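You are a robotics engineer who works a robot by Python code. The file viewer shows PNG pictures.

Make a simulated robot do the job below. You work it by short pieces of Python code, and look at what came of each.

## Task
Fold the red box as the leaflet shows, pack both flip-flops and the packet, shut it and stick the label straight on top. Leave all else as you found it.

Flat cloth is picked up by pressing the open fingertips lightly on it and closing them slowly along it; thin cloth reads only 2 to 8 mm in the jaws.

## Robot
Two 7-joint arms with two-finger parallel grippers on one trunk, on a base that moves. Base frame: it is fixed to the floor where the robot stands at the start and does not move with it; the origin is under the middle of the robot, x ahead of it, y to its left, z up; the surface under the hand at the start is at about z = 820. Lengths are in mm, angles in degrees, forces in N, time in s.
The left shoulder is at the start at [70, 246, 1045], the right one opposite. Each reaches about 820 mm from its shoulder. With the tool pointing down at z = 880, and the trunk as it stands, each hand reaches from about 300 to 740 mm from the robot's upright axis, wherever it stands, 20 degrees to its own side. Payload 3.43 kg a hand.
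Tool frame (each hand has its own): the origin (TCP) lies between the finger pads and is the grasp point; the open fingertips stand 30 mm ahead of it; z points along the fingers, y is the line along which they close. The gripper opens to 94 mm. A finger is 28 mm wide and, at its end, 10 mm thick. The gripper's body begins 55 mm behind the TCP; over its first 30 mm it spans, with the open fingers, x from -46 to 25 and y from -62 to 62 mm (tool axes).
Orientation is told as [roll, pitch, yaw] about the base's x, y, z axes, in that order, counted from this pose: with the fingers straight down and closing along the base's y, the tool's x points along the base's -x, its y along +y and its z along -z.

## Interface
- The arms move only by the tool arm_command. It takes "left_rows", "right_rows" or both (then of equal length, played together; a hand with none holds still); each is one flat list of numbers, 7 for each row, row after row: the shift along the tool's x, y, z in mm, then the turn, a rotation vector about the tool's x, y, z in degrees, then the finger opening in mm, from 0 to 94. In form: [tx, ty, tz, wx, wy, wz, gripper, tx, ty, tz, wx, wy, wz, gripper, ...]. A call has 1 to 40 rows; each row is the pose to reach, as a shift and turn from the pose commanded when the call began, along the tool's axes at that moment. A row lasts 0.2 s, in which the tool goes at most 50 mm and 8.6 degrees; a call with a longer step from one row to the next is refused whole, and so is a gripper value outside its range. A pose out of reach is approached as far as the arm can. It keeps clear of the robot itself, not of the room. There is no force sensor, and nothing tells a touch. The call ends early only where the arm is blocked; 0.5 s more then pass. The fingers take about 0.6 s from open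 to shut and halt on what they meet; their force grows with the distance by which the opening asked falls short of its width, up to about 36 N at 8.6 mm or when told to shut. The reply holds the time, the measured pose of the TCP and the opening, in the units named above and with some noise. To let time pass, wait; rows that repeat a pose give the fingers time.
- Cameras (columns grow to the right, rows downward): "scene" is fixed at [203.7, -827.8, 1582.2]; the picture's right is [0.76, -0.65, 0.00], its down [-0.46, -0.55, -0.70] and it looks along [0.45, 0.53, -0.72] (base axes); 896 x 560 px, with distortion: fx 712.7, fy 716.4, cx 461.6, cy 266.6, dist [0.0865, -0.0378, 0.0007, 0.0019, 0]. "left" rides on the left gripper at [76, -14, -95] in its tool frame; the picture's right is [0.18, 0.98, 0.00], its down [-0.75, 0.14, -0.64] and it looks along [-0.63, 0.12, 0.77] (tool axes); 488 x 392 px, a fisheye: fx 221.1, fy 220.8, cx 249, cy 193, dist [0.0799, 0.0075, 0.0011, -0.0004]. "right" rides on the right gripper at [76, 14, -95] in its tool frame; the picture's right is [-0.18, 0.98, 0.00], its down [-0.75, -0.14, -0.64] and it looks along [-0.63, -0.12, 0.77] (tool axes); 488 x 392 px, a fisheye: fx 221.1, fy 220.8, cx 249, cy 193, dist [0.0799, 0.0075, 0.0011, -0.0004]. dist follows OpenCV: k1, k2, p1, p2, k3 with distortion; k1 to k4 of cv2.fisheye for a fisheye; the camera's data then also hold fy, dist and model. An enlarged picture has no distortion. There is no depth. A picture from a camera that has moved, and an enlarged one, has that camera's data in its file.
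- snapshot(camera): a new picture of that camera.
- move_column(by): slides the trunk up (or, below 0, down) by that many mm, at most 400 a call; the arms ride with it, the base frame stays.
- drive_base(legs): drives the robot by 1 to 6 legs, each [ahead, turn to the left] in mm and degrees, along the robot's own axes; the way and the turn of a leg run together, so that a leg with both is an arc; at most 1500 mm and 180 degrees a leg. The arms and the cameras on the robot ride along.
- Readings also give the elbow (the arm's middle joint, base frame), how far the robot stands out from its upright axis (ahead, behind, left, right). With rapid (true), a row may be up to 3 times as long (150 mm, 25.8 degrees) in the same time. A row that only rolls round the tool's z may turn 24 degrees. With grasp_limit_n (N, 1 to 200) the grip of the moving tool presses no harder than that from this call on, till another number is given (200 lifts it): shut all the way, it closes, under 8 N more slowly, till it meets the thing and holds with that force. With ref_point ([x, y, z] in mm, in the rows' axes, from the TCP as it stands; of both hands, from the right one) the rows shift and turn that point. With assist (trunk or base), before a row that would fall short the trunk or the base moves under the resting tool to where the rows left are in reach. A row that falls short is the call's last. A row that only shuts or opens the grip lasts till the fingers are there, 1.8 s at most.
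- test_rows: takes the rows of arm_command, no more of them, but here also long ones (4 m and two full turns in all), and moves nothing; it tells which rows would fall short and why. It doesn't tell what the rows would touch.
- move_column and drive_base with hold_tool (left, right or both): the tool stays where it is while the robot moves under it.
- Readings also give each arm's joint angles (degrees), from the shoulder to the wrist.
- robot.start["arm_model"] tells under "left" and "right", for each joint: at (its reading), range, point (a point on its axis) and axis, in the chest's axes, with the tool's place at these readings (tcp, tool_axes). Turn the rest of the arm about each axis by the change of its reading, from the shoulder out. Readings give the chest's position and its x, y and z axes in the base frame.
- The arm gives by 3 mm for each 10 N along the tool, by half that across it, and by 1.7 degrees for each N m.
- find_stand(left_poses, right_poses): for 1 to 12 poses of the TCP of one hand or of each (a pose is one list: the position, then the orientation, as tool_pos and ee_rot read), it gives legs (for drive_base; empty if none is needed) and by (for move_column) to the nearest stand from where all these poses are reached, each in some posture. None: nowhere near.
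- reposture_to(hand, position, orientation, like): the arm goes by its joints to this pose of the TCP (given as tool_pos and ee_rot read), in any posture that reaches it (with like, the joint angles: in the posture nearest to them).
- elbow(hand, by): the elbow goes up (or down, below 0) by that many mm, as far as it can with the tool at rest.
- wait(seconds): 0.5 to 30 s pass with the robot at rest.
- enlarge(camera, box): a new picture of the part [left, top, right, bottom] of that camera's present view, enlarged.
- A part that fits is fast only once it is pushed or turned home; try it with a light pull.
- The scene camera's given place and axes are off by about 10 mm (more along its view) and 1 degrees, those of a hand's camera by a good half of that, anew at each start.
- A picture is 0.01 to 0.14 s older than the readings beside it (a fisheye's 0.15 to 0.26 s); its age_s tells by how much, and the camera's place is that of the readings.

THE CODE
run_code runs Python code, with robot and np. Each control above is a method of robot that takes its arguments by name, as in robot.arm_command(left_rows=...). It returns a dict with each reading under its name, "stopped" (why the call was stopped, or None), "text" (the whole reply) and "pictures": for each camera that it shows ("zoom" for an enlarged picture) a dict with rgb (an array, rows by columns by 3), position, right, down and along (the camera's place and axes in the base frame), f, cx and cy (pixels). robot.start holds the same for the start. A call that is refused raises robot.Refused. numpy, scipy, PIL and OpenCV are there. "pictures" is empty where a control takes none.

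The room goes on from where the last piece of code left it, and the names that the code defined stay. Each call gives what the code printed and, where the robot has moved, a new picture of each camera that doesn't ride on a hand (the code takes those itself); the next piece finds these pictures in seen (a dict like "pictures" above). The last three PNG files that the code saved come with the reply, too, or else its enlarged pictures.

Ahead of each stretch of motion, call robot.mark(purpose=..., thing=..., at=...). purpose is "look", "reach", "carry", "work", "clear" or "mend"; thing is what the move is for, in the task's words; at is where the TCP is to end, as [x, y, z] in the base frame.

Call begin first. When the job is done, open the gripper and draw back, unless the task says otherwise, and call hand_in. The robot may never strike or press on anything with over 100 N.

Request:
begin()

```text
The code runs in /workdir/runs/start0.
time_s: 0.0
left_tool_pos: [438.2, 178.1, 995.3]
left_ee_rot: [0.1, 0.0, 0.0]
left_gripper_width: 94.1
left_joint angles: [169.6, 8.6, 16.4, 112.0, 7.0, -71.6, 41.0]
left_elbow: [149.4, 281.3, 1324.0]
right_tool_pos: [387.3, -172.1, 952.1]
right_ee_rot: [0.0, 0.0, 0.1]
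right_gripper_width: 93.6
right_joint angles: [169.6, 19.6, 22.5, 125.7, -9.7, -64.4, 54.0]
right_elbow: [145.5, -333.8, 1311.9]
trunk travel left (down, up): [-625.0, 215.0]
robot x, y, heading: [3.1, -1.1, 0.1]
stands out: [498.0, 272.0, 342.0, 402.0]
chest position: [-0.3, -0.4, 1044.7]
chest axes: [[1.0, 0.0, -0.0001], [0.0, 1.0, 0.0], [0.0001, 0.0, 1.0]]
at 0 s; pictures: scene
```

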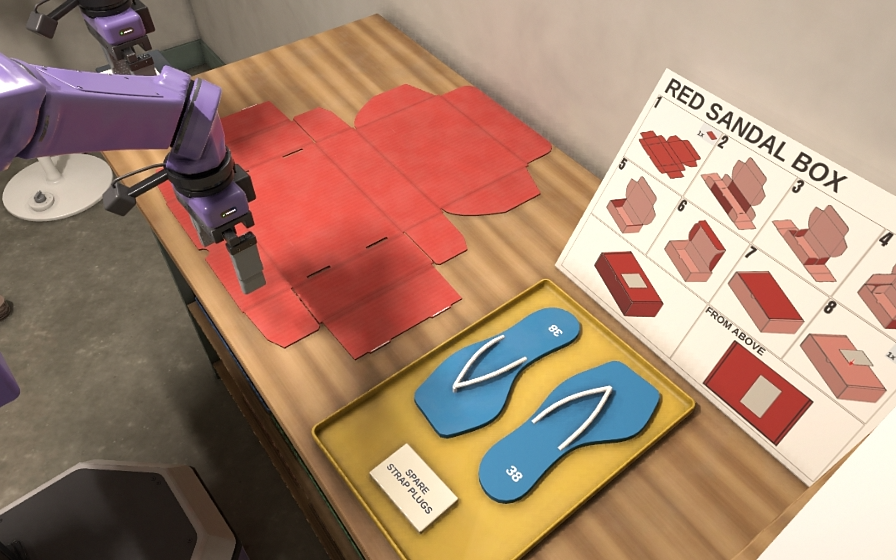

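```python
from PIL import Image
import cv2, json
def save(p,name):
    Image.fromarray(p['rgb'].astype('uint8')).save(name)
print(robot.start.keys())
print(robot.start['arm_model'])
for k,v in robot.start['pictures'].items():
    print(k,{a:b for a,b in v.items() if a!='rgb'})
r=robot.enlarge(camera='scene',box=[556,60,896,300]); save(r['pictures']['zoom'],'z1.png')
r=robot.enlarge(camera='scene',box=[556,240,896,500]); save(r['pictures']['zoom'],'z2.png')
r=robot.enlarge(camera='scene',box=[140,70,580,380]); save(r['pictures']['zoom'],'z3.png')
```

```text
dict_keys(['stopped', 'text', 'time_s', 'left_tool_pos', 'left_ee_rot', 'left_gripper_width', 'left_joint angles', 'left_elbow', 'right_tool_pos', 'right_ee_rot', 'right_gripper_width', 'right_joint angles', 'right_elbow', 'trunk travel left (down, up)', 'robot x, y, heading', 'stands out', 'chest position', 'chest axes', 'pictures', 'arm_model'])
{'left': {'at': [169.56, 8.64, 16.44, 112.0, 7.04, -71.57, 41.03], 'range': [[-66.0, 170.0], [-23.0, 147.0], [-147.0, 147.0], [2.0, 144.0], [-164.0, 164.0], [-164.0, 164.0], [-172.0, 172.0]], 'point': [[69.9, 177.1, 0.1], [69.9, 246.3, 0.1], [85.4, 259.3, 84.5], [149.9, 281.5, 277.7], [252.6, 248.7, 250.9], [437.9, 176.9, 140.3], [438.0, 177.0, 85.3]], 'axis': [[0.0, -1.0, 0.0], [-0.9835, 0.0, 0.181], [-0.179, -0.1502, -0.9723], [0.2522, 0.9483, -0.1929], [-0.8147, 0.3156, 0.4864], [-0.5688, -0.6534, 0.4995], [-0.001, -0.0002, 1.0]], 'slides': [False, False, False, False, False, False, False], 'tcp': [438.1, 177.0, -49.7], 'tool_axes': [[-1.0, -0.0002, -0.001], [-0.0002, 1.0, 0.0002], [0.001, 0.0002, -1.0]]}, 'right': {'at': [169.6, 19.58, 22.48, 125.67, -9.66, -64.4, 53.98], 'range': [[-66.0, 170.0], [-23.0, 147.0], [-147.0, 147.0], [2.0, 144.0], [-164.0, 164.0], [-164.0,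 164.0], [-172.0, 172.0]], 'point': [[69.9, -177.1, 0.1], [69.9, -246.3, 0.1], [84.7, -275.4, 80.6], [146.8, -332.6, 267.2], [237.4, -282.2, 227.4], [387.0, -171.2, 97.0], [387.1, -171.2, 42.0]], 'axis': [[0.0, -1.0, 0.0], [0.9836, 0.0, -0.1804], [0.17, -0.3351, 0.9267], [-0.3202, 0.8706, 0.3735], [0.658, 0.488, -0.5735], [0.7015, -0.5081, -0.4997], [0.0008, 0.0003, -1.0]], 'slides': [False, False, False, False, False, False, False], 'tcp': [387.2, -171.1, -93.0], 'tool_axes': [[-1.0, -0.0014, -0.0008], [-0.0014, 1.0, 0.0003], [0.0008, 0.0003, -1.0]]}}
scene {'position': array([ 203.7, -827.8, 1582.2]), 'right': array([ 0.7616, -0.648 ,  0.    ]), 'down': array([-0.4643, -0.5457, -0.6976]), 'along': array([ 0.452 ,  0.5313, -0.7165]), 'f': 712.7, 'cx': 461.6, 'cy': 266.6, 'fy': 716.4, 'dist': array([ 0.0865, -0.0378,  0.0007,  0.0019,  0.    ]), 'model': 'radial', 'age_s': 0.062}
right {'position': array([ 311.9, -156.7, 1046.2]), 'right': array([0.183 , 0.9831, 0.001 ]), 'down': array([ 0.7532, -0.1409,  0.6424]), 'along': array([ 0.6317, -0.1168, -0.7664]), 'f': 221.1, 'cx': 249.0, 'cy': 193.0, 'fy': 220.8, 'dist': array([ 0.0799,  0.0075,  0.0011, -0.0004]), 'model': 'fisheye', 'age_s': 0.239}
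left {'position': array([ 361.5,  161.7, 1089.6]), 'right': array([-0.1832,  0.9831, -0.0014]), 'down': array([0.7532, 0.1413, 0.6425]), 'along': array([ 0.6319,  0.1166, -0.7663]), 'f': 221.1, 'cx': 249.0, 'cy': 193.0, 'fy': 220.8, 'dist': array([ 0.0799,  0.0075,  0.0011, -0.0004]), 'model': 'fisheye', 'age_s': 0.215}
at 0 s; pictures: z1.png, z2.png, z3.png
```

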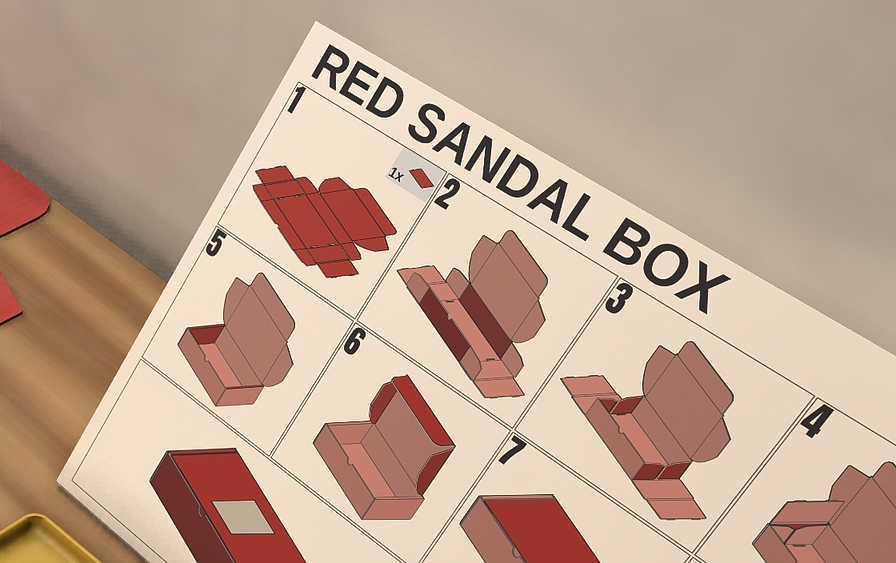

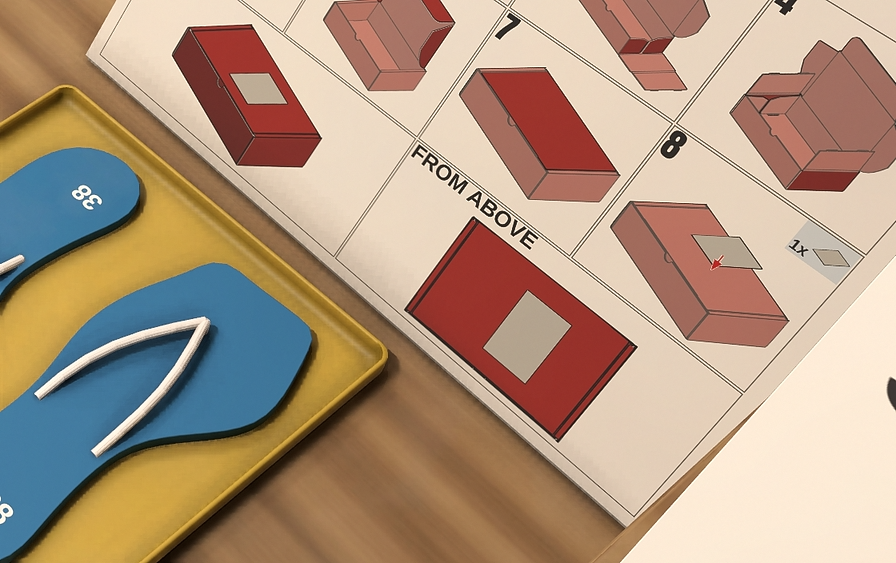

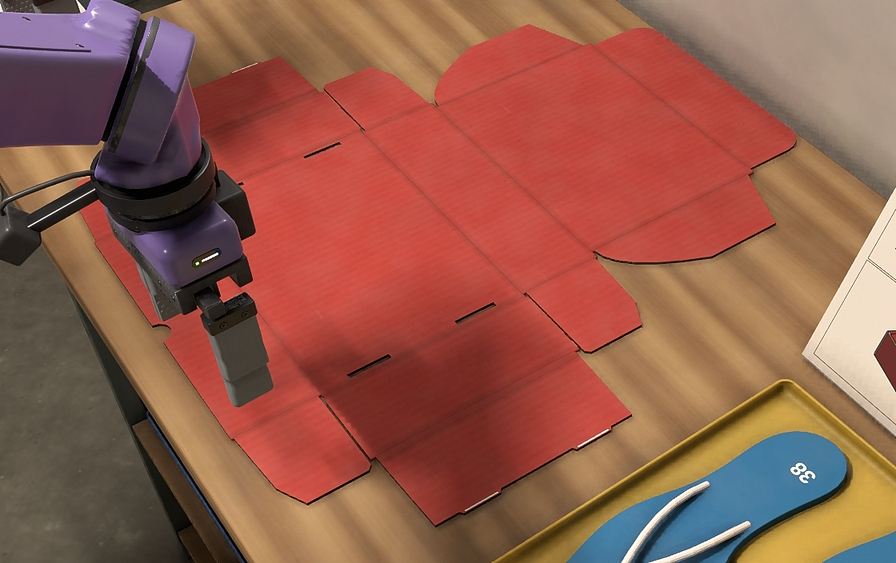

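```python
for c in ['left','right']:
    r=robot.snapshot(camera=c); p=r['pictures'][c]
    print({a:b for a,b in p.items() if a!='rgb'})
    Image.fromarray(p['rgb']).resize((976,784),Image.LANCZOS).save(c+'.png')
```

```text
{'position': array([ 361.5,  161.7, 1089.6]), 'right': array([-0.1832,  0.9831, -0.0014]), 'down': array([0.7532, 0.1413, 0.6425]), 'along': array([ 0.6319,  0.1166, -0.7663]), 'f': 221.1, 'cx': 249.0, 'cy': 193.0, 'fy': 220.8, 'dist': array([ 0.0799,  0.0075,  0.0011, -0.0004]), 'model': 'fisheye', 'age_s': 0.215}
{'position': array([ 311.9, -156.7, 1046.2]), 'right': array([0.183 , 0.9831, 0.001 ]), 'down': array([ 0.7532, -0.1409,  0.6424]), 'along': array([ 0.6317, -0.1168, -0.7664]), 'f': 221.1, 'cx': 249.0, 'cy': 193.0, 'fy': 220.8, 'dist': array([ 0.0799,  0.0075,  0.0011, -0.0004]), 'model': 'fisheye', 'age_s': 0.239}
at 0 s; pictures: left.png, right.png
```

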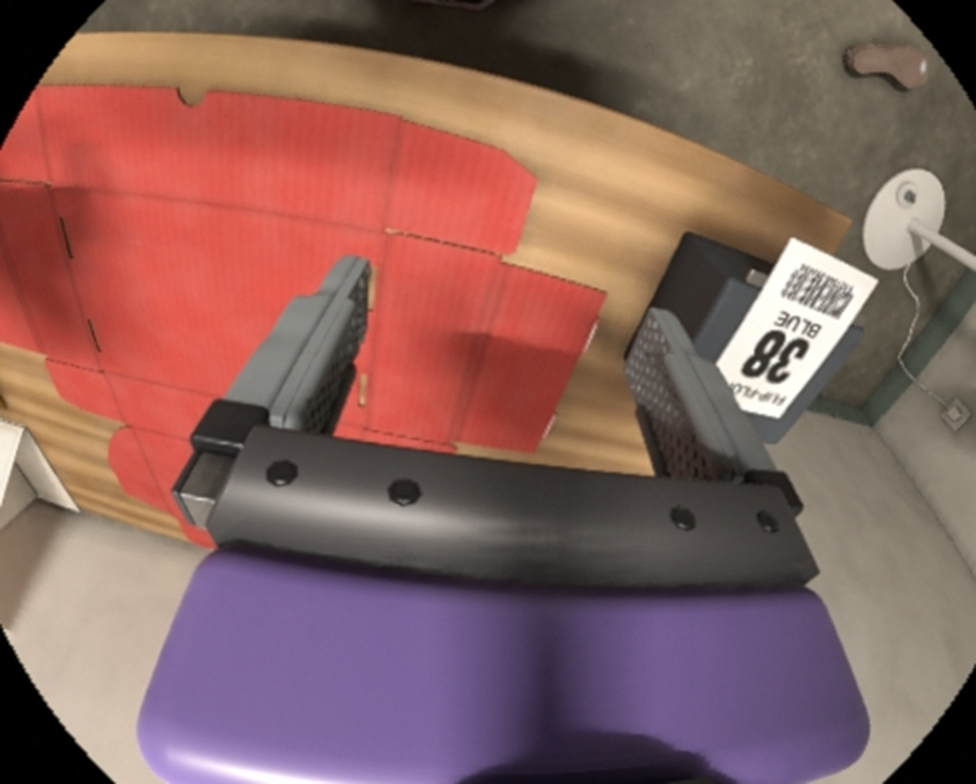

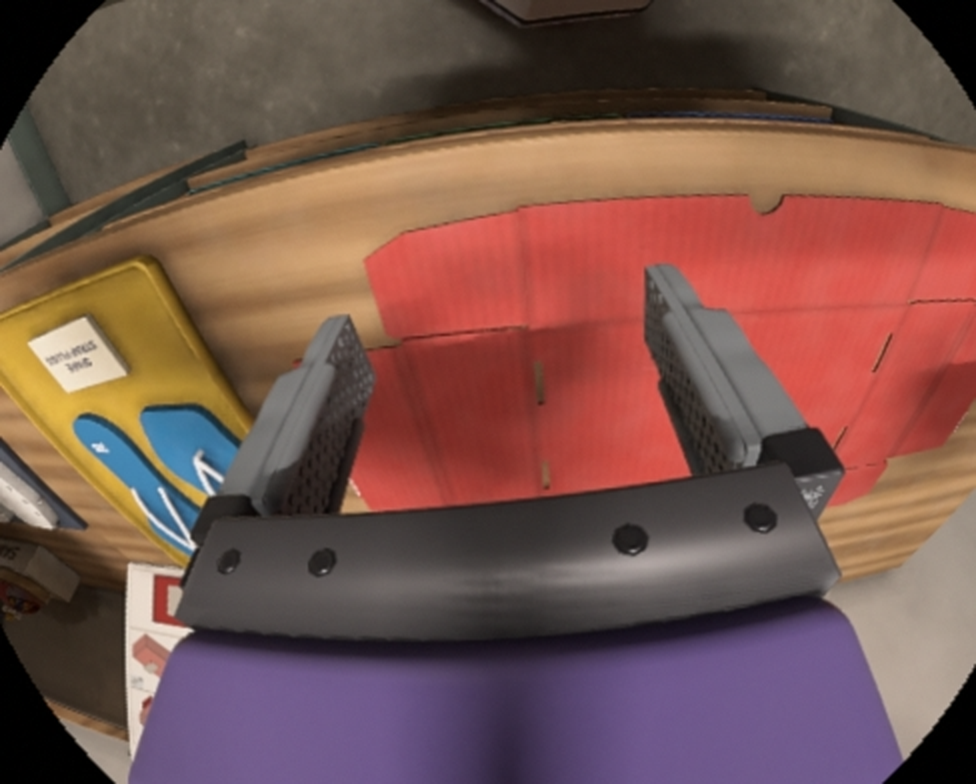

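```python
r=robot.enlarge(camera='scene',box=[690,130,790,240]); save(r['pictures']['zoom'],'z1.png')
print({a:b for a,b in r['pictures']['zoom'].items() if a!='rgb'}, r['pictures']['zoom']['rgb'].shape)
r=robot.enlarge(camera='scene',box=[760,180,870,290]); save(r['pictures']['zoom'],'z2.png')
r=robot.enlarge(camera='scene',box=[816,220,896,330]); save(r['pictures']['zoom'],'z3.png')
```

```text
{'position': array([ 203.7, -827.8, 1582.2]), 'right': array([ 0.7616, -0.648 ,  0.    ]), 'down': array([-0.4643, -0.5457, -0.6976]), 'along': array([ 0.452 ,  0.5313, -0.7165]), 'f': 3708.8, 'cx': -977.7, 'cy': 698.9, 'age_s': 0.062} (563, 896, 3)
at 0 s; pictures: z1.png, z2.png, z3.png
```

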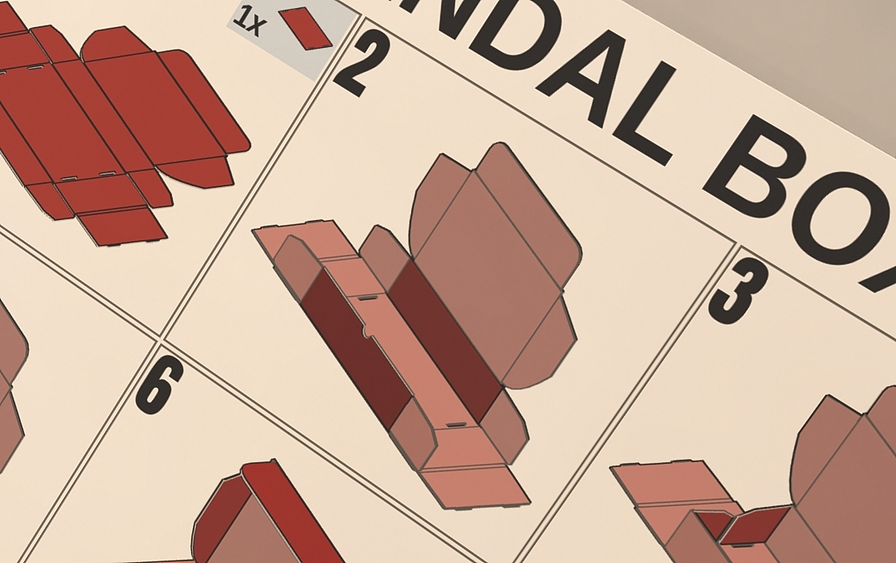

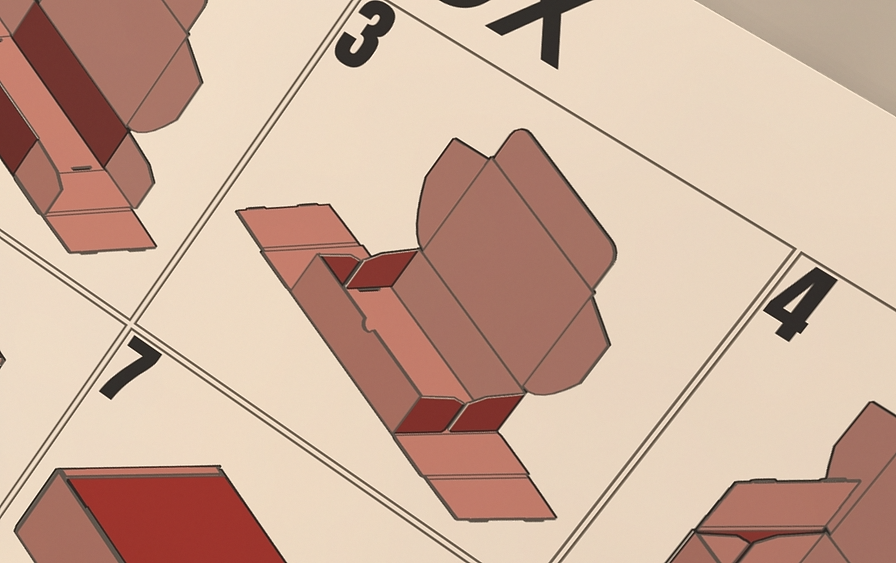

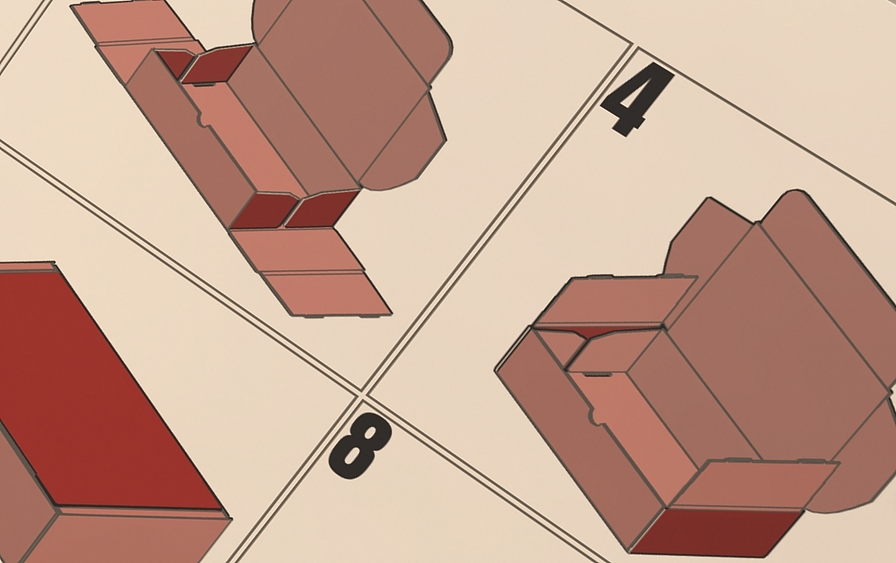

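```python
r=robot.enlarge(camera='scene',box=[590,155,680,245]); save(r['pictures']['zoom'],'z1.png')
r=robot.enlarge(camera='scene',box=[650,200,740,290]); save(r['pictures']['zoom'],'z2.png')
r=robot.enlarge(camera='scene',box=[690,260,896,460]); save(r['pictures']['zoom'],'z3.png')
```

```text
at 0 s; pictures: z1.png, z2.png, z3.png
```

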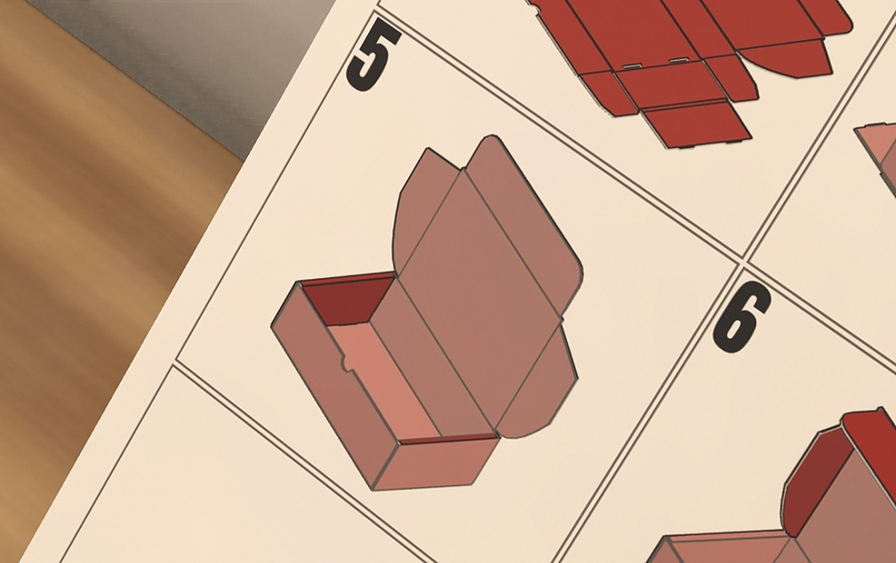

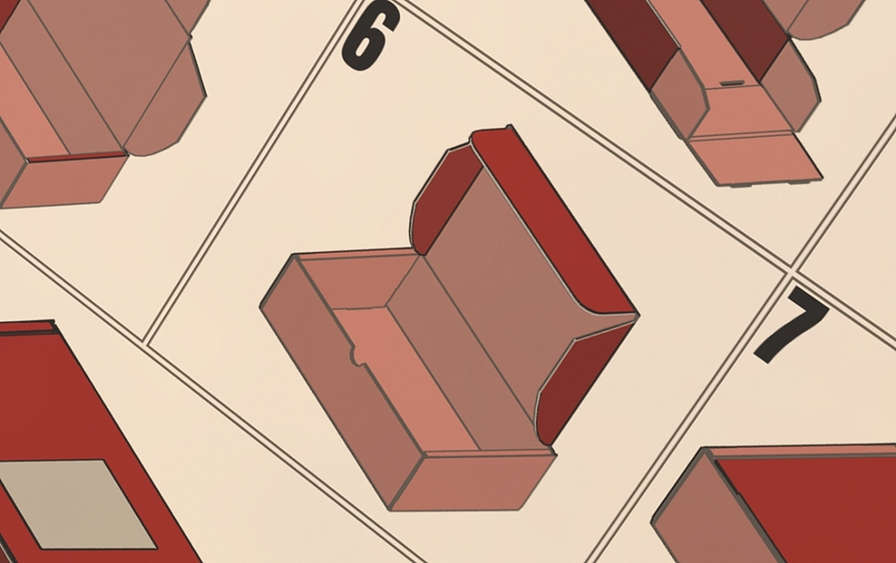

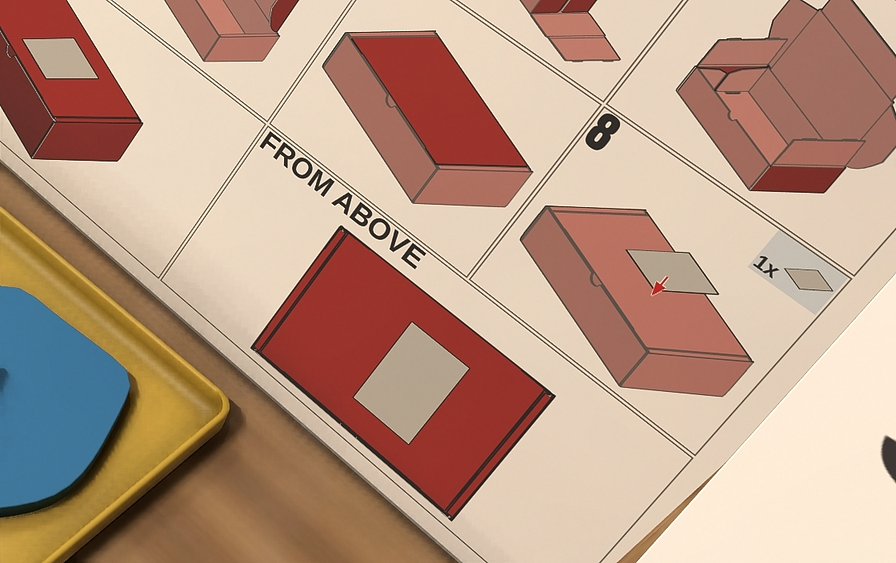

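```python
from scipy.spatial.transform import Rotation as Rot
def camR(p): return np.array([p['right'],p['down'],p['along']],float)
def proj(p,P):
    P=np.asarray(P,float); sh=P.shape[:-1]
    X=(P.reshape(-1,3)-p['position'])@camR(p).T
    fy=p.get('fy',p['f']); m=p.get('model',None)
    if m=='fisheye':
        r=np.hypot(X[:,0],X[:,1])+1e-9; th=np.arctan2(r,X[:,2]); k=p['dist']
        td=th*(1+k[0]*th**2+k[1]*th**4+k[2]*th**6+k[3]*th**8)
        x=X[:,0]/r*td; y=X[:,1]/r*td
    else:
        x=X[:,0]/X[:,2]; y=X[:,1]/X[:,2]
        if m=='radial':
            k1,k2,p1,p2,k3=p['dist']; r2=x*x+y*y; s=1+k1*r2+k2*r2**2+k3*r2**3
            x,y=x*s+2*p1*x*y+p2*(r2+2*x*x), y*s+p1*(r2+2*y*y)+2*p2*x*y
            bad=(r2>1.2)|(X[:,2]<=0); x=np.where(bad,-99,x)
    return np.stack([x*p['f']+p['cx'],y*fy+p['cy']],-1).reshape(*sh,2)
def ray(p,uv):
    u,v=uv; fy=p.get('fy',p['f']); m=p.get('model',None)
    x=(u-p['cx'])/p['f']; y=(v-p['cy'])/fy
    if m=='fisheye':
        td=np.hypot(x,y)+1e-12; k=p['dist']; th=td
        for _ in range(30): th=th-(th*(1+k[0]*th**2+k[1]*th**4+k[2]*th**6+k[3]*th**8)-td)/(1+3*k[0]*th**2+5*k[1]*th**4+7*k[2]*th**6+9*k[3]*th**8)
        d=np.array([x/td*np.sin(th),y/td*np.sin(th),np.cos(th)])
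    elif m=='radial':
        q=cv2.undistortPoints(np.array([[[x,y]]],float),np.eye(3),np.array(p['dist'],float))[0,0]; d=np.array([q[0],q[1],1])
    else: d=np.array([x,y,1.])
    d=camR(p).T@d; return d/np.linalg.norm(d)
def onz(p,uv,z):
    d=ray(p,uv); return p['position']+d*(z-p['position'][2])/d[2]
def top(p,x0,x1,y0,y1,z,s=1.5,grid=50,name=None):
    # picture: up=+x, left=+y
    xs=x1-np.arange(int((x1-x0)*s))/s; ys=y1-np.arange(int((y1-y0)*s))/s
    X,Y=np.meshgrid(xs,ys,indexing='ij'); uv=proj(p,np.stack([X,Y,np.full_like(X,z)],-1)).astype('float32')
    im=cv2.remap(p['rgb'],uv[...,0],uv[...,1],cv2.INTER_CUBIC)
    if grid:
        for x in range(int(np.ceil(x0/grid)*grid),int(x1)+1,grid):
            r=int(round((x1-x)*s)); cv2.putText(im,str(x),(2,r-2),0,0.4,(0,255,255),1)
            for y in range(int(np.ceil(y0/grid)*grid),int(y1)+1,grid):
                c=int(round((y1-y)*s)); cv2.drawMarker(im,(c,r),(0,255,255),cv2.MARKER_CROSS,5,1)
        for y in range(int(np.ceil(y0/grid)*grid),int(y1)+1,grid):
            c=int(round((y1-y)*s)); cv2.putText(im,str(y),(c+2,12),0,0.4,(0,255,255),1)
    if name: Image.fromarray(im).save(name)
    return im
S0=robot.snapshot(camera='scene')['pictures']['scene']
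L0=robot.snapshot(camera='left')['pictures']['left']
R0=robot.snapshot(camera='right')['pictures']['right']
top(S0,250,1000,-750,500,820,s=1.1,name='t1.png')
top(L0,250,1000,-450,500,820,s=1.1,name='t2.png')
top(R0,250,1000,-750,300,820,s=1.1,name='t3.png')
```

```text
at 0 s; pictures: t1.png, t2.png, t3.png
```

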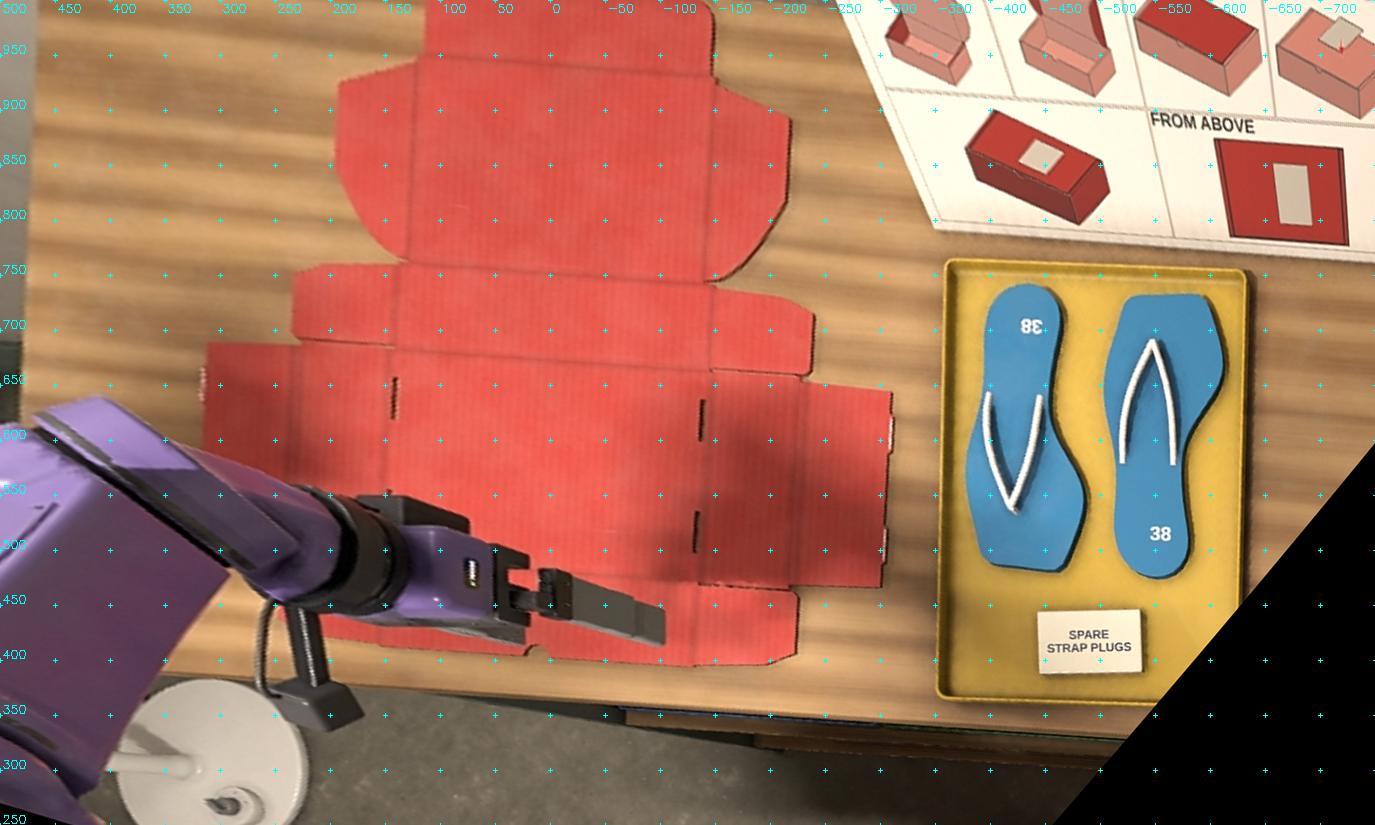

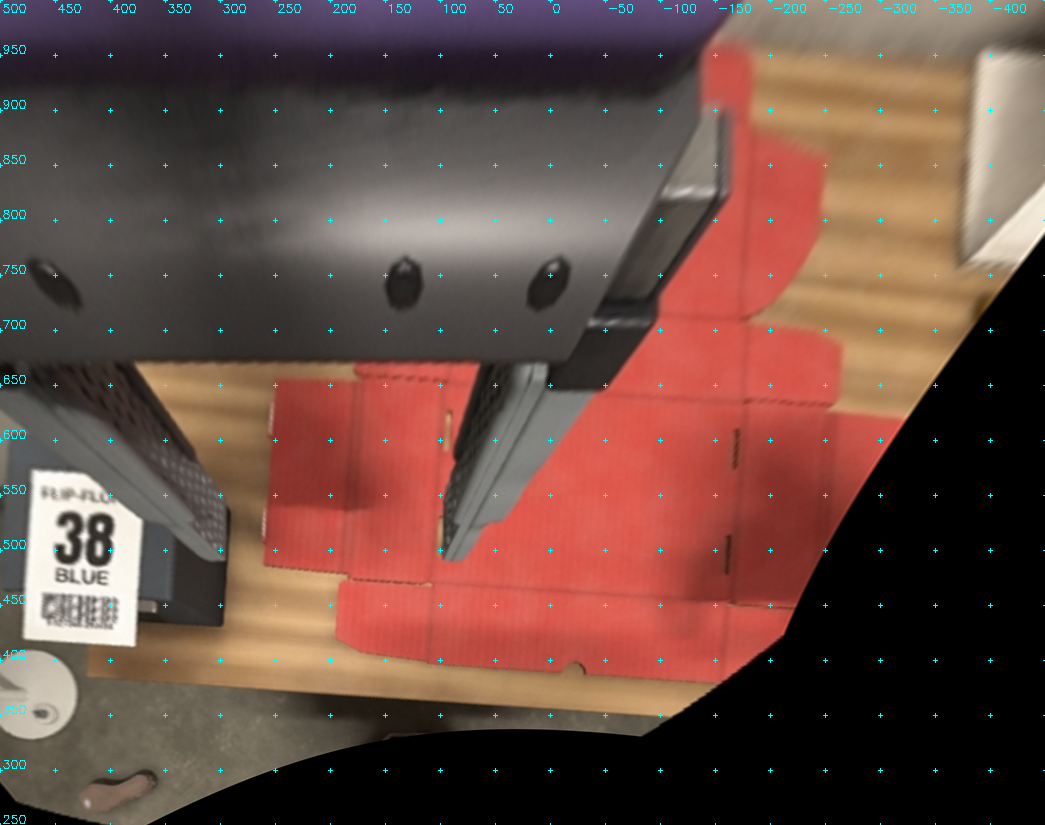

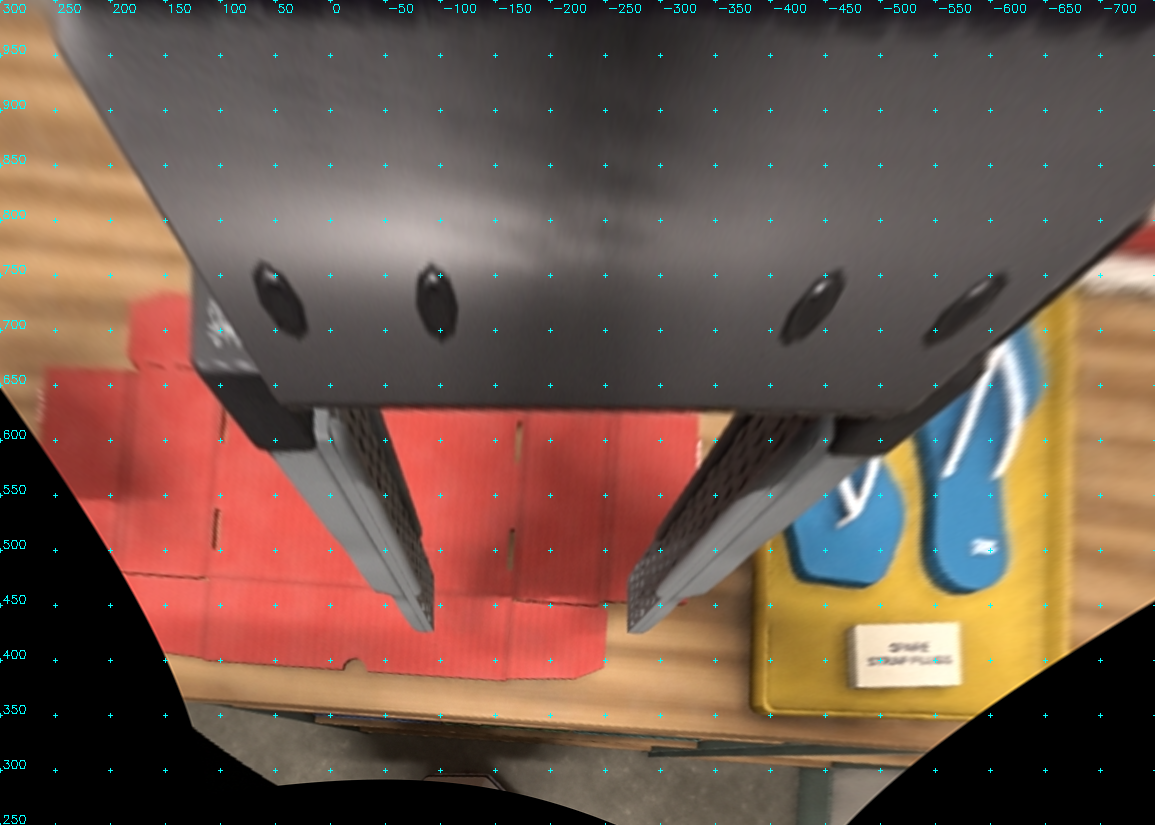

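```python
def zoom(cam,box,name=None):
    p=robot.enlarge(camera=cam,box=list(box))['pictures']['zoom']
    if name: save(p,name)
    return p
ZL1=zoom('left',[300,90,460,240],'z1.png')
ZL2=zoom('left',[150,40,320,240],'z2.png')
ZL3=zoom('left',[0,30,170,240],'z3.png')
for z in (ZL1,ZL2,ZL3): print({a:b for a,b in z.items() if a!='rgb'}, z['rgb'].shape)
```

```text
{'position': array([ 361.5,  161.7, 1089.6]), 'right': array([-0.1832,  0.9831, -0.0014]), 'down': array([0.7532, 0.1413, 0.6425]), 'along': array([ 0.6319,  0.1166, -0.7663]), 'f': 442.2, 'cx': -104.1, 'cy': 326.4, 'age_s': 0.215} (488, 488, 3)
{'position': array([ 361.5,  161.7, 1089.6]), 'right': array([-0.1832,  0.9831, -0.0014]), 'down': array([0.7532, 0.1413, 0.6425]), 'along': array([ 0.6319,  0.1166, -0.7663]), 'f': 458.4, 'cx': 281.5, 'cy': 383.8, 'age_s': 0.215} (488, 488, 3)
{'position': array([ 361.5,  161.7, 1089.6]), 'right': array([-0.1832,  0.9831, -0.0014]), 'down': array([0.7532, 0.1413, 0.6425]), 'along': array([ 0.6319,  0.1166, -0.7663]), 'f': 198.0, 'cx': 424.4, 'cy': 424.4, 'age_s': 0.215} (488, 488, 3)
at 0 s; pictures: z1.png, z2.png, z3.png
```

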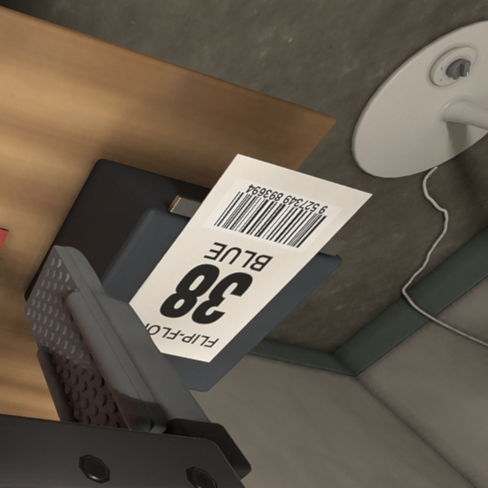

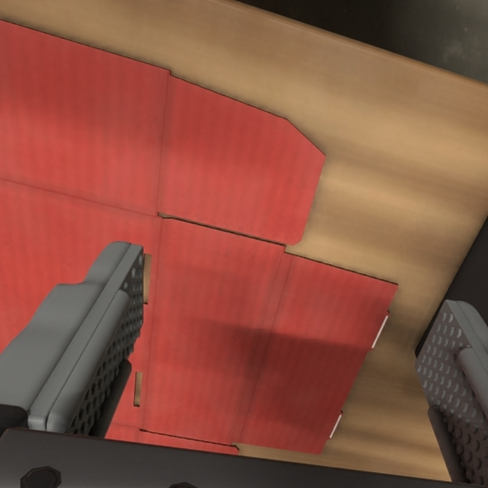

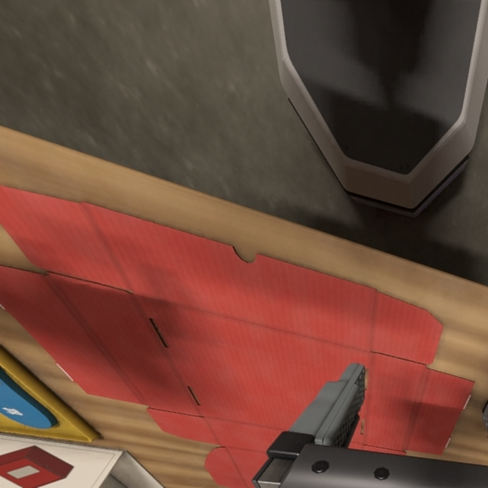

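```python
import time
def setpose(z,p):
    z=dict(z)
    for k in ('position','right','down','along'): z[k]=p[k]
    return z
def tiles(cam,base,P,maxw=None):
    """enlargements covering the image positions of points P"""
    H,W=base['rgb'].shape[:2]
    uv=proj(base,P).reshape(-1,2); ok=(uv[:,0]>=0)&(uv[:,0]<W)&(uv[:,1]>=0)&(uv[:,1]<H); uv=uv[ok]
    tw,th=(200,125) if cam=='scene' else (90,90)
    if maxw: tw,th=maxw
    cells=set((int(u//tw),int(v//th)) for u,v in uv)
    out=[]
    for i,j in sorted(cells):
        b=[max(0,i*tw-6),max(0,j*th-6),min(W,(i+1)*tw+6),min(H,(j+1)*th+6)]
        if b[2]-b[0]<16 or b[3]-b[1]<16: continue
        try: out.append(zoom(cam,b))
        except Exception as e: print('skip',b,str(e)[:80])
    return out
def sample(base,zs,P):
    uv=proj(base,P).astype('float32'); im=cv2.remap(base['rgb'],uv[...,0],uv[...,1],cv2.INTER_CUBIC)
    best=np.zeros(P.shape[:2])
    for z in zs:
        z=setpose(z,base); H,W=z['rgb'].shape[:2]
        uv=proj(z,P).astype('float32'); front=((P-z['position'])@z['along'])>1
        m=np.minimum(np.minimum(uv[...,0],W-1-uv[...,0]),np.minimum(uv[...,1],H-1-uv[...,1]))
        sc=np.where((m>2)&front,m,0)
        t=cv2.remap(z['rgb'],uv[...,0],uv[...,1],cv2.INTER_LINEAR)
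        k=sc>best; im[k]=t[k]; best[k]=sc[k]
    return im
def gridP(x0,x1,y0,y1,z,s):
    xs=x1-np.arange(int((x1-x0)*s))/s; ys=y1-np.arange(int((y1-y0)*s))/s
    X,Y=np.meshgrid(xs,ys,indexing='ij'); return np.stack([X,Y,np.full_like(X,z)],-1)
def marks(im,x0,x1,y0,y1,s,grid=50):
    im=im.copy()
    for x in range(int(np.ceil(x0/grid)*grid),int(x1)+1,grid):
        r=int(round((x1-x)*s)); cv2.putText(im,str(x),(2,r-2),0,0.4,(0,255,255),1)
        for y in range(int(np.ceil(y0/grid)*grid),int(y1)+1,grid):
            c=int(round((y1-y)*s)); cv2.drawMarker(im,(c,r),(0,255,255),cv2.MARKER_CROSS,5,1)
    for y in range(int(np.ceil(y0/grid)*grid),int(y1)+1,grid):
        c=int(round((y1-y)*s)); cv2.putText(im,str(y),(c+2,12),0,0.4,(0,255,255),1)
    return im
def htop(base,zs,x0,x1,y0,y1,z,s,name,grid=50):
    im=sample(base,zs,gridP(x0,x1,y0,y1,z,s))
    if grid: im=marks(im,x0,x1,y0,y1,s,grid)
    Image.fromarray(im).save(name); return im
t=time.time()
ZS0=tiles('scene',S0,gridP(330,1050,-700,400,820,0.1))
ZL0=tiles('left',L0,gridP(330,950,-350,400,820,0.1))
ZR0=tiles('right',R0,gridP(330,700,-700,300,820,0.1))
print(len(ZS0),len(ZL0),len(ZR0),time.time()-t)
htop(S0,ZS0,350,750,-350,350,820,2,'t1.png')
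htop(L0,ZL0,350,750,-350,350,820,2,'t2.png')
htop(R0,ZR0,350,750,-350,350,820,2,'t3.png')
```

```text
19 18 20 32.42115116119385
at 0 s; pictures: t1.png, t2.png, t3.png
```

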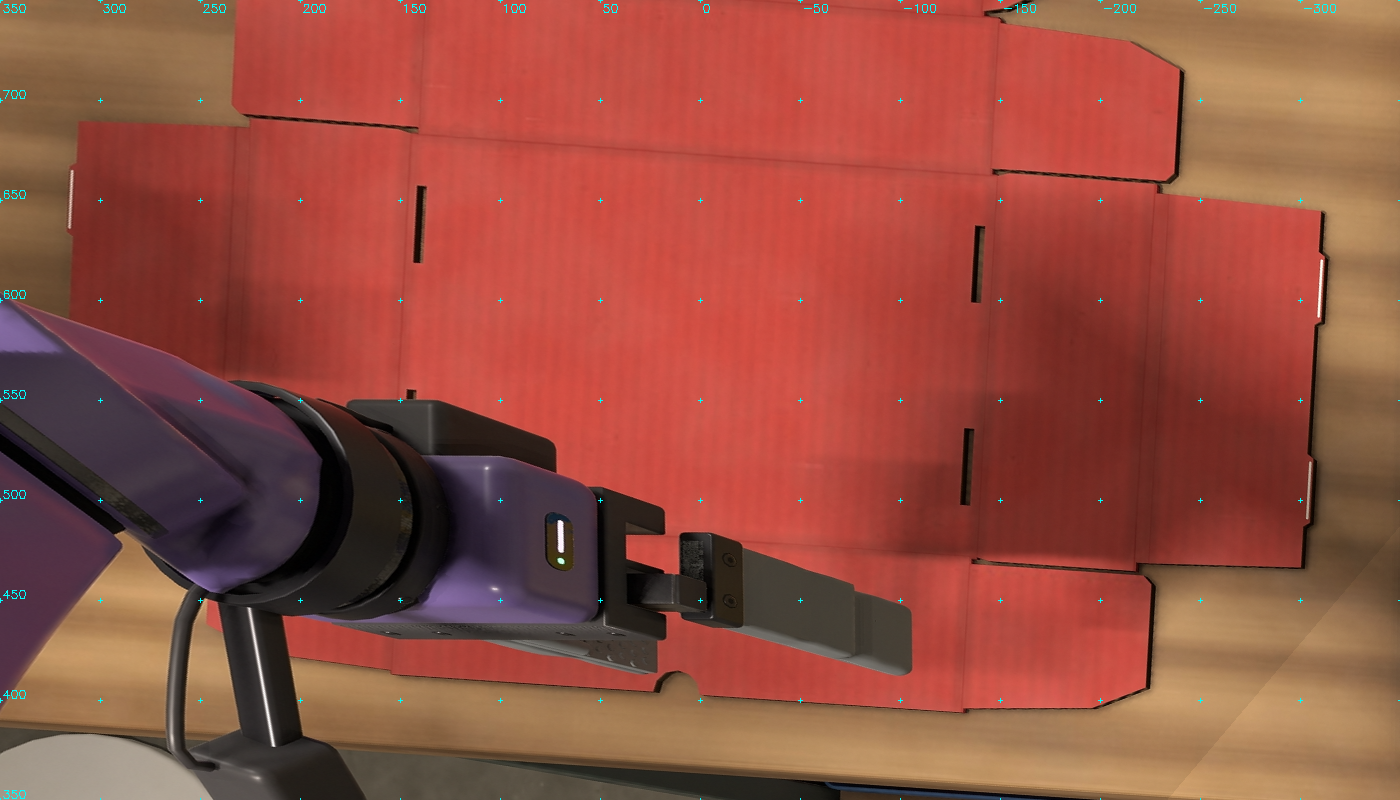

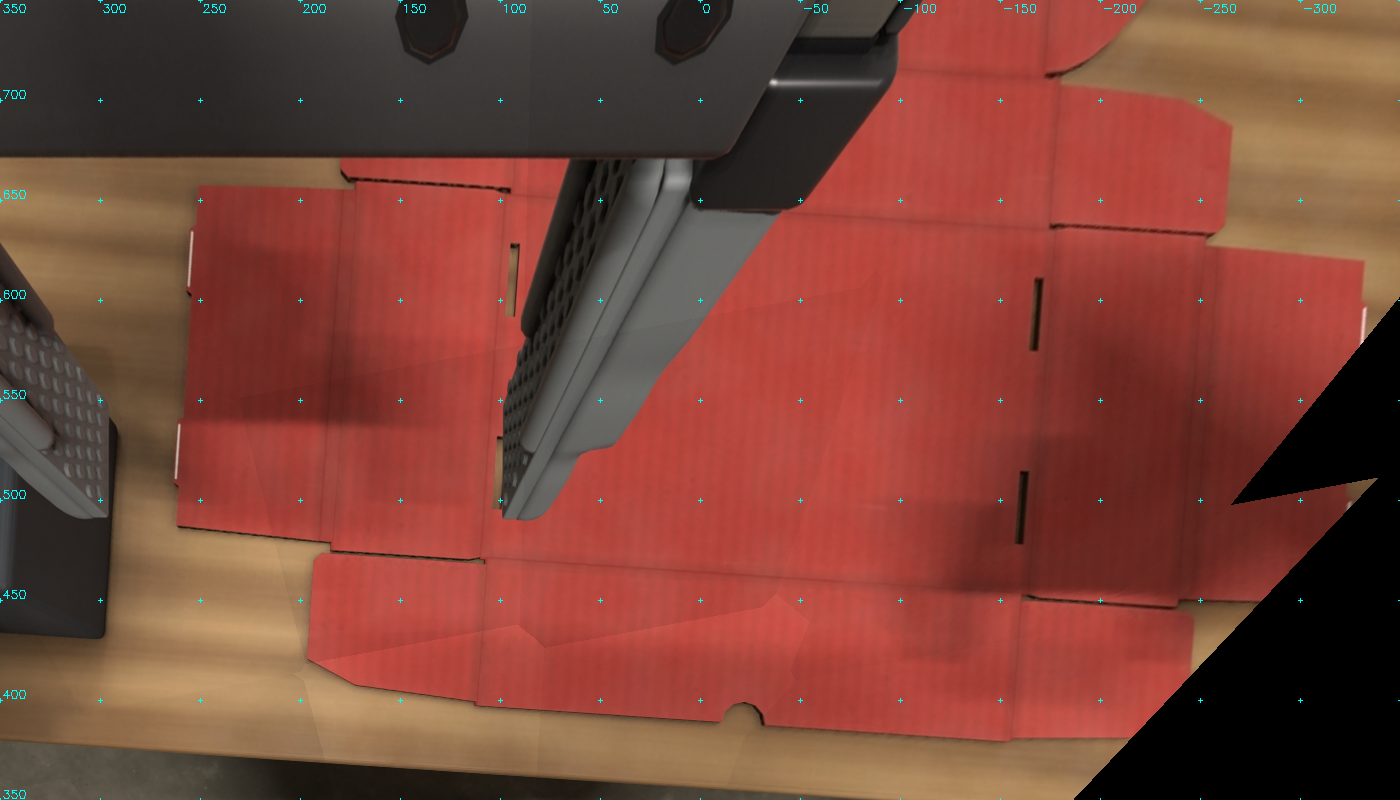

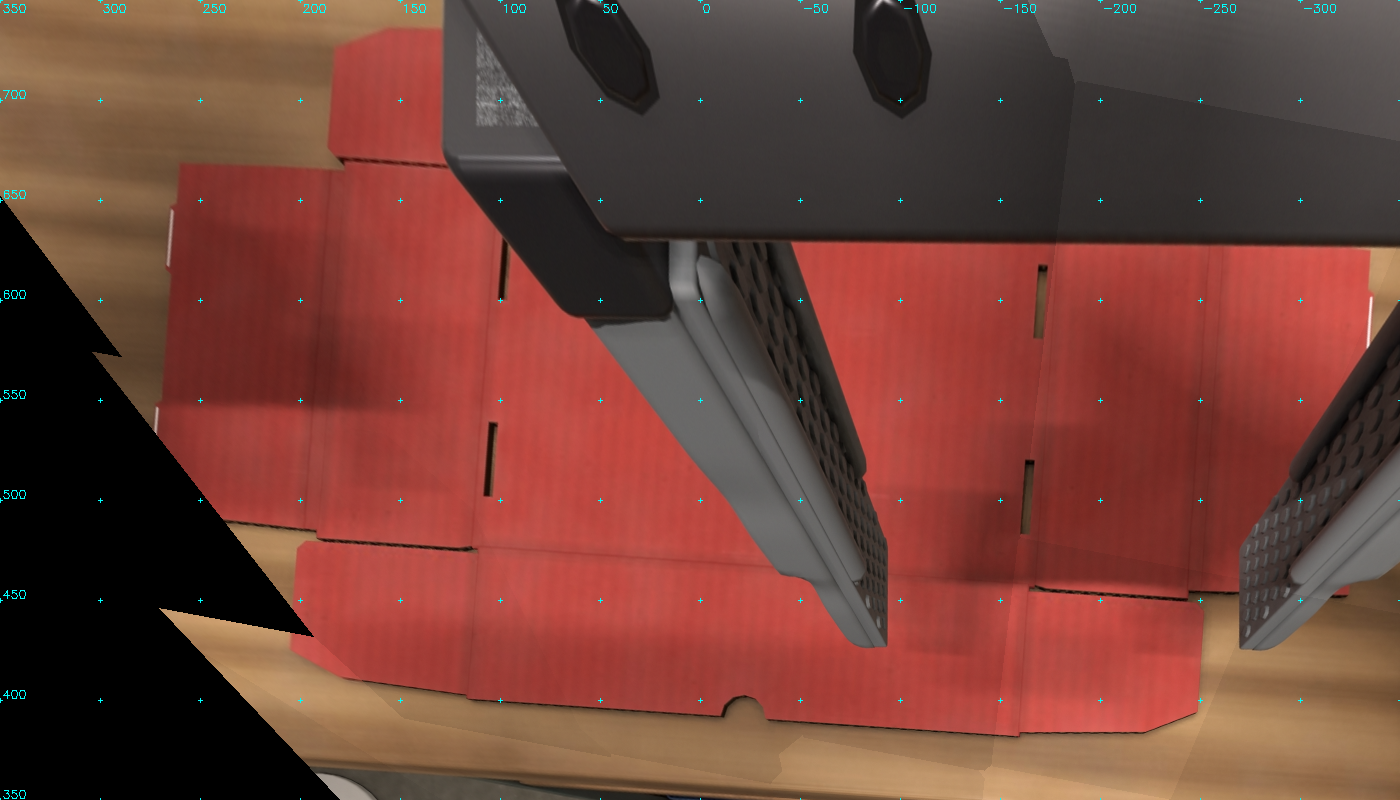

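```python
RB0=np.array([[-1,0,0],[0,1,0],[0,0,-1.]]).T
def Rtool(rpy): return Rot.from_euler('xyz',rpy,degrees=True).as_matrix()@RB0
def rpy_of(R): return Rot.from_matrix(R@RB0.T).as_euler('xyz',degrees=True)
st=robot.start
def drawpts(z,P,col=(0,255,0),im=None):
    im=z['rgb'].copy() if im is None else im
    for u,v in proj(z,np.array(P)):
        if abs(u)<5000 and abs(v)<5000: cv2.drawMarker(im,(int(round(u)),int(round(v))),col,cv2.MARKER_CROSS,7,1)
    return im
def tipsP(pos,rpy,w):
    R=Rtool(rpy); return [np.array(pos)+R@np.array([sx*14,sy*(w/2+d),30]) for sx in(-1,1) for sy in(-1,1) for d in (0,10)]
FZ={}
ims=[]
for h,boxes in (('left',([140,115,215,190],[295,140,370,215])),('right',([130,145,205,220],[300,120,375,195]))):
    row=[]
    for i,b in enumerate(boxes):
        z=zoom(h,b); FZ[h,i]=z
        row.append(drawpts(z,tipsP(st[h+'_tool_pos'],st[h+'_ee_rot'],94)))
    ims.append(np.hstack(row))
Image.fromarray(np.vstack(ims)).save('z1.png')
z=zoom('scene',[170,200,320,300]); FZ['scene']=z
Image.fromarray(drawpts(z,tipsP(st['right_tool_pos'],st['right_ee_rot'],94))).save('z2.png')
z=zoom('scene',[20,0,230,130]); FZ['scene2']=z
Image.fromarray(drawpts(z,tipsP(st['left_tool_pos'],st['left_ee_rot'],94))).save('z3.png')
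```

```text
at 0 s; pictures: z1.png, z2.png, z3.png
```

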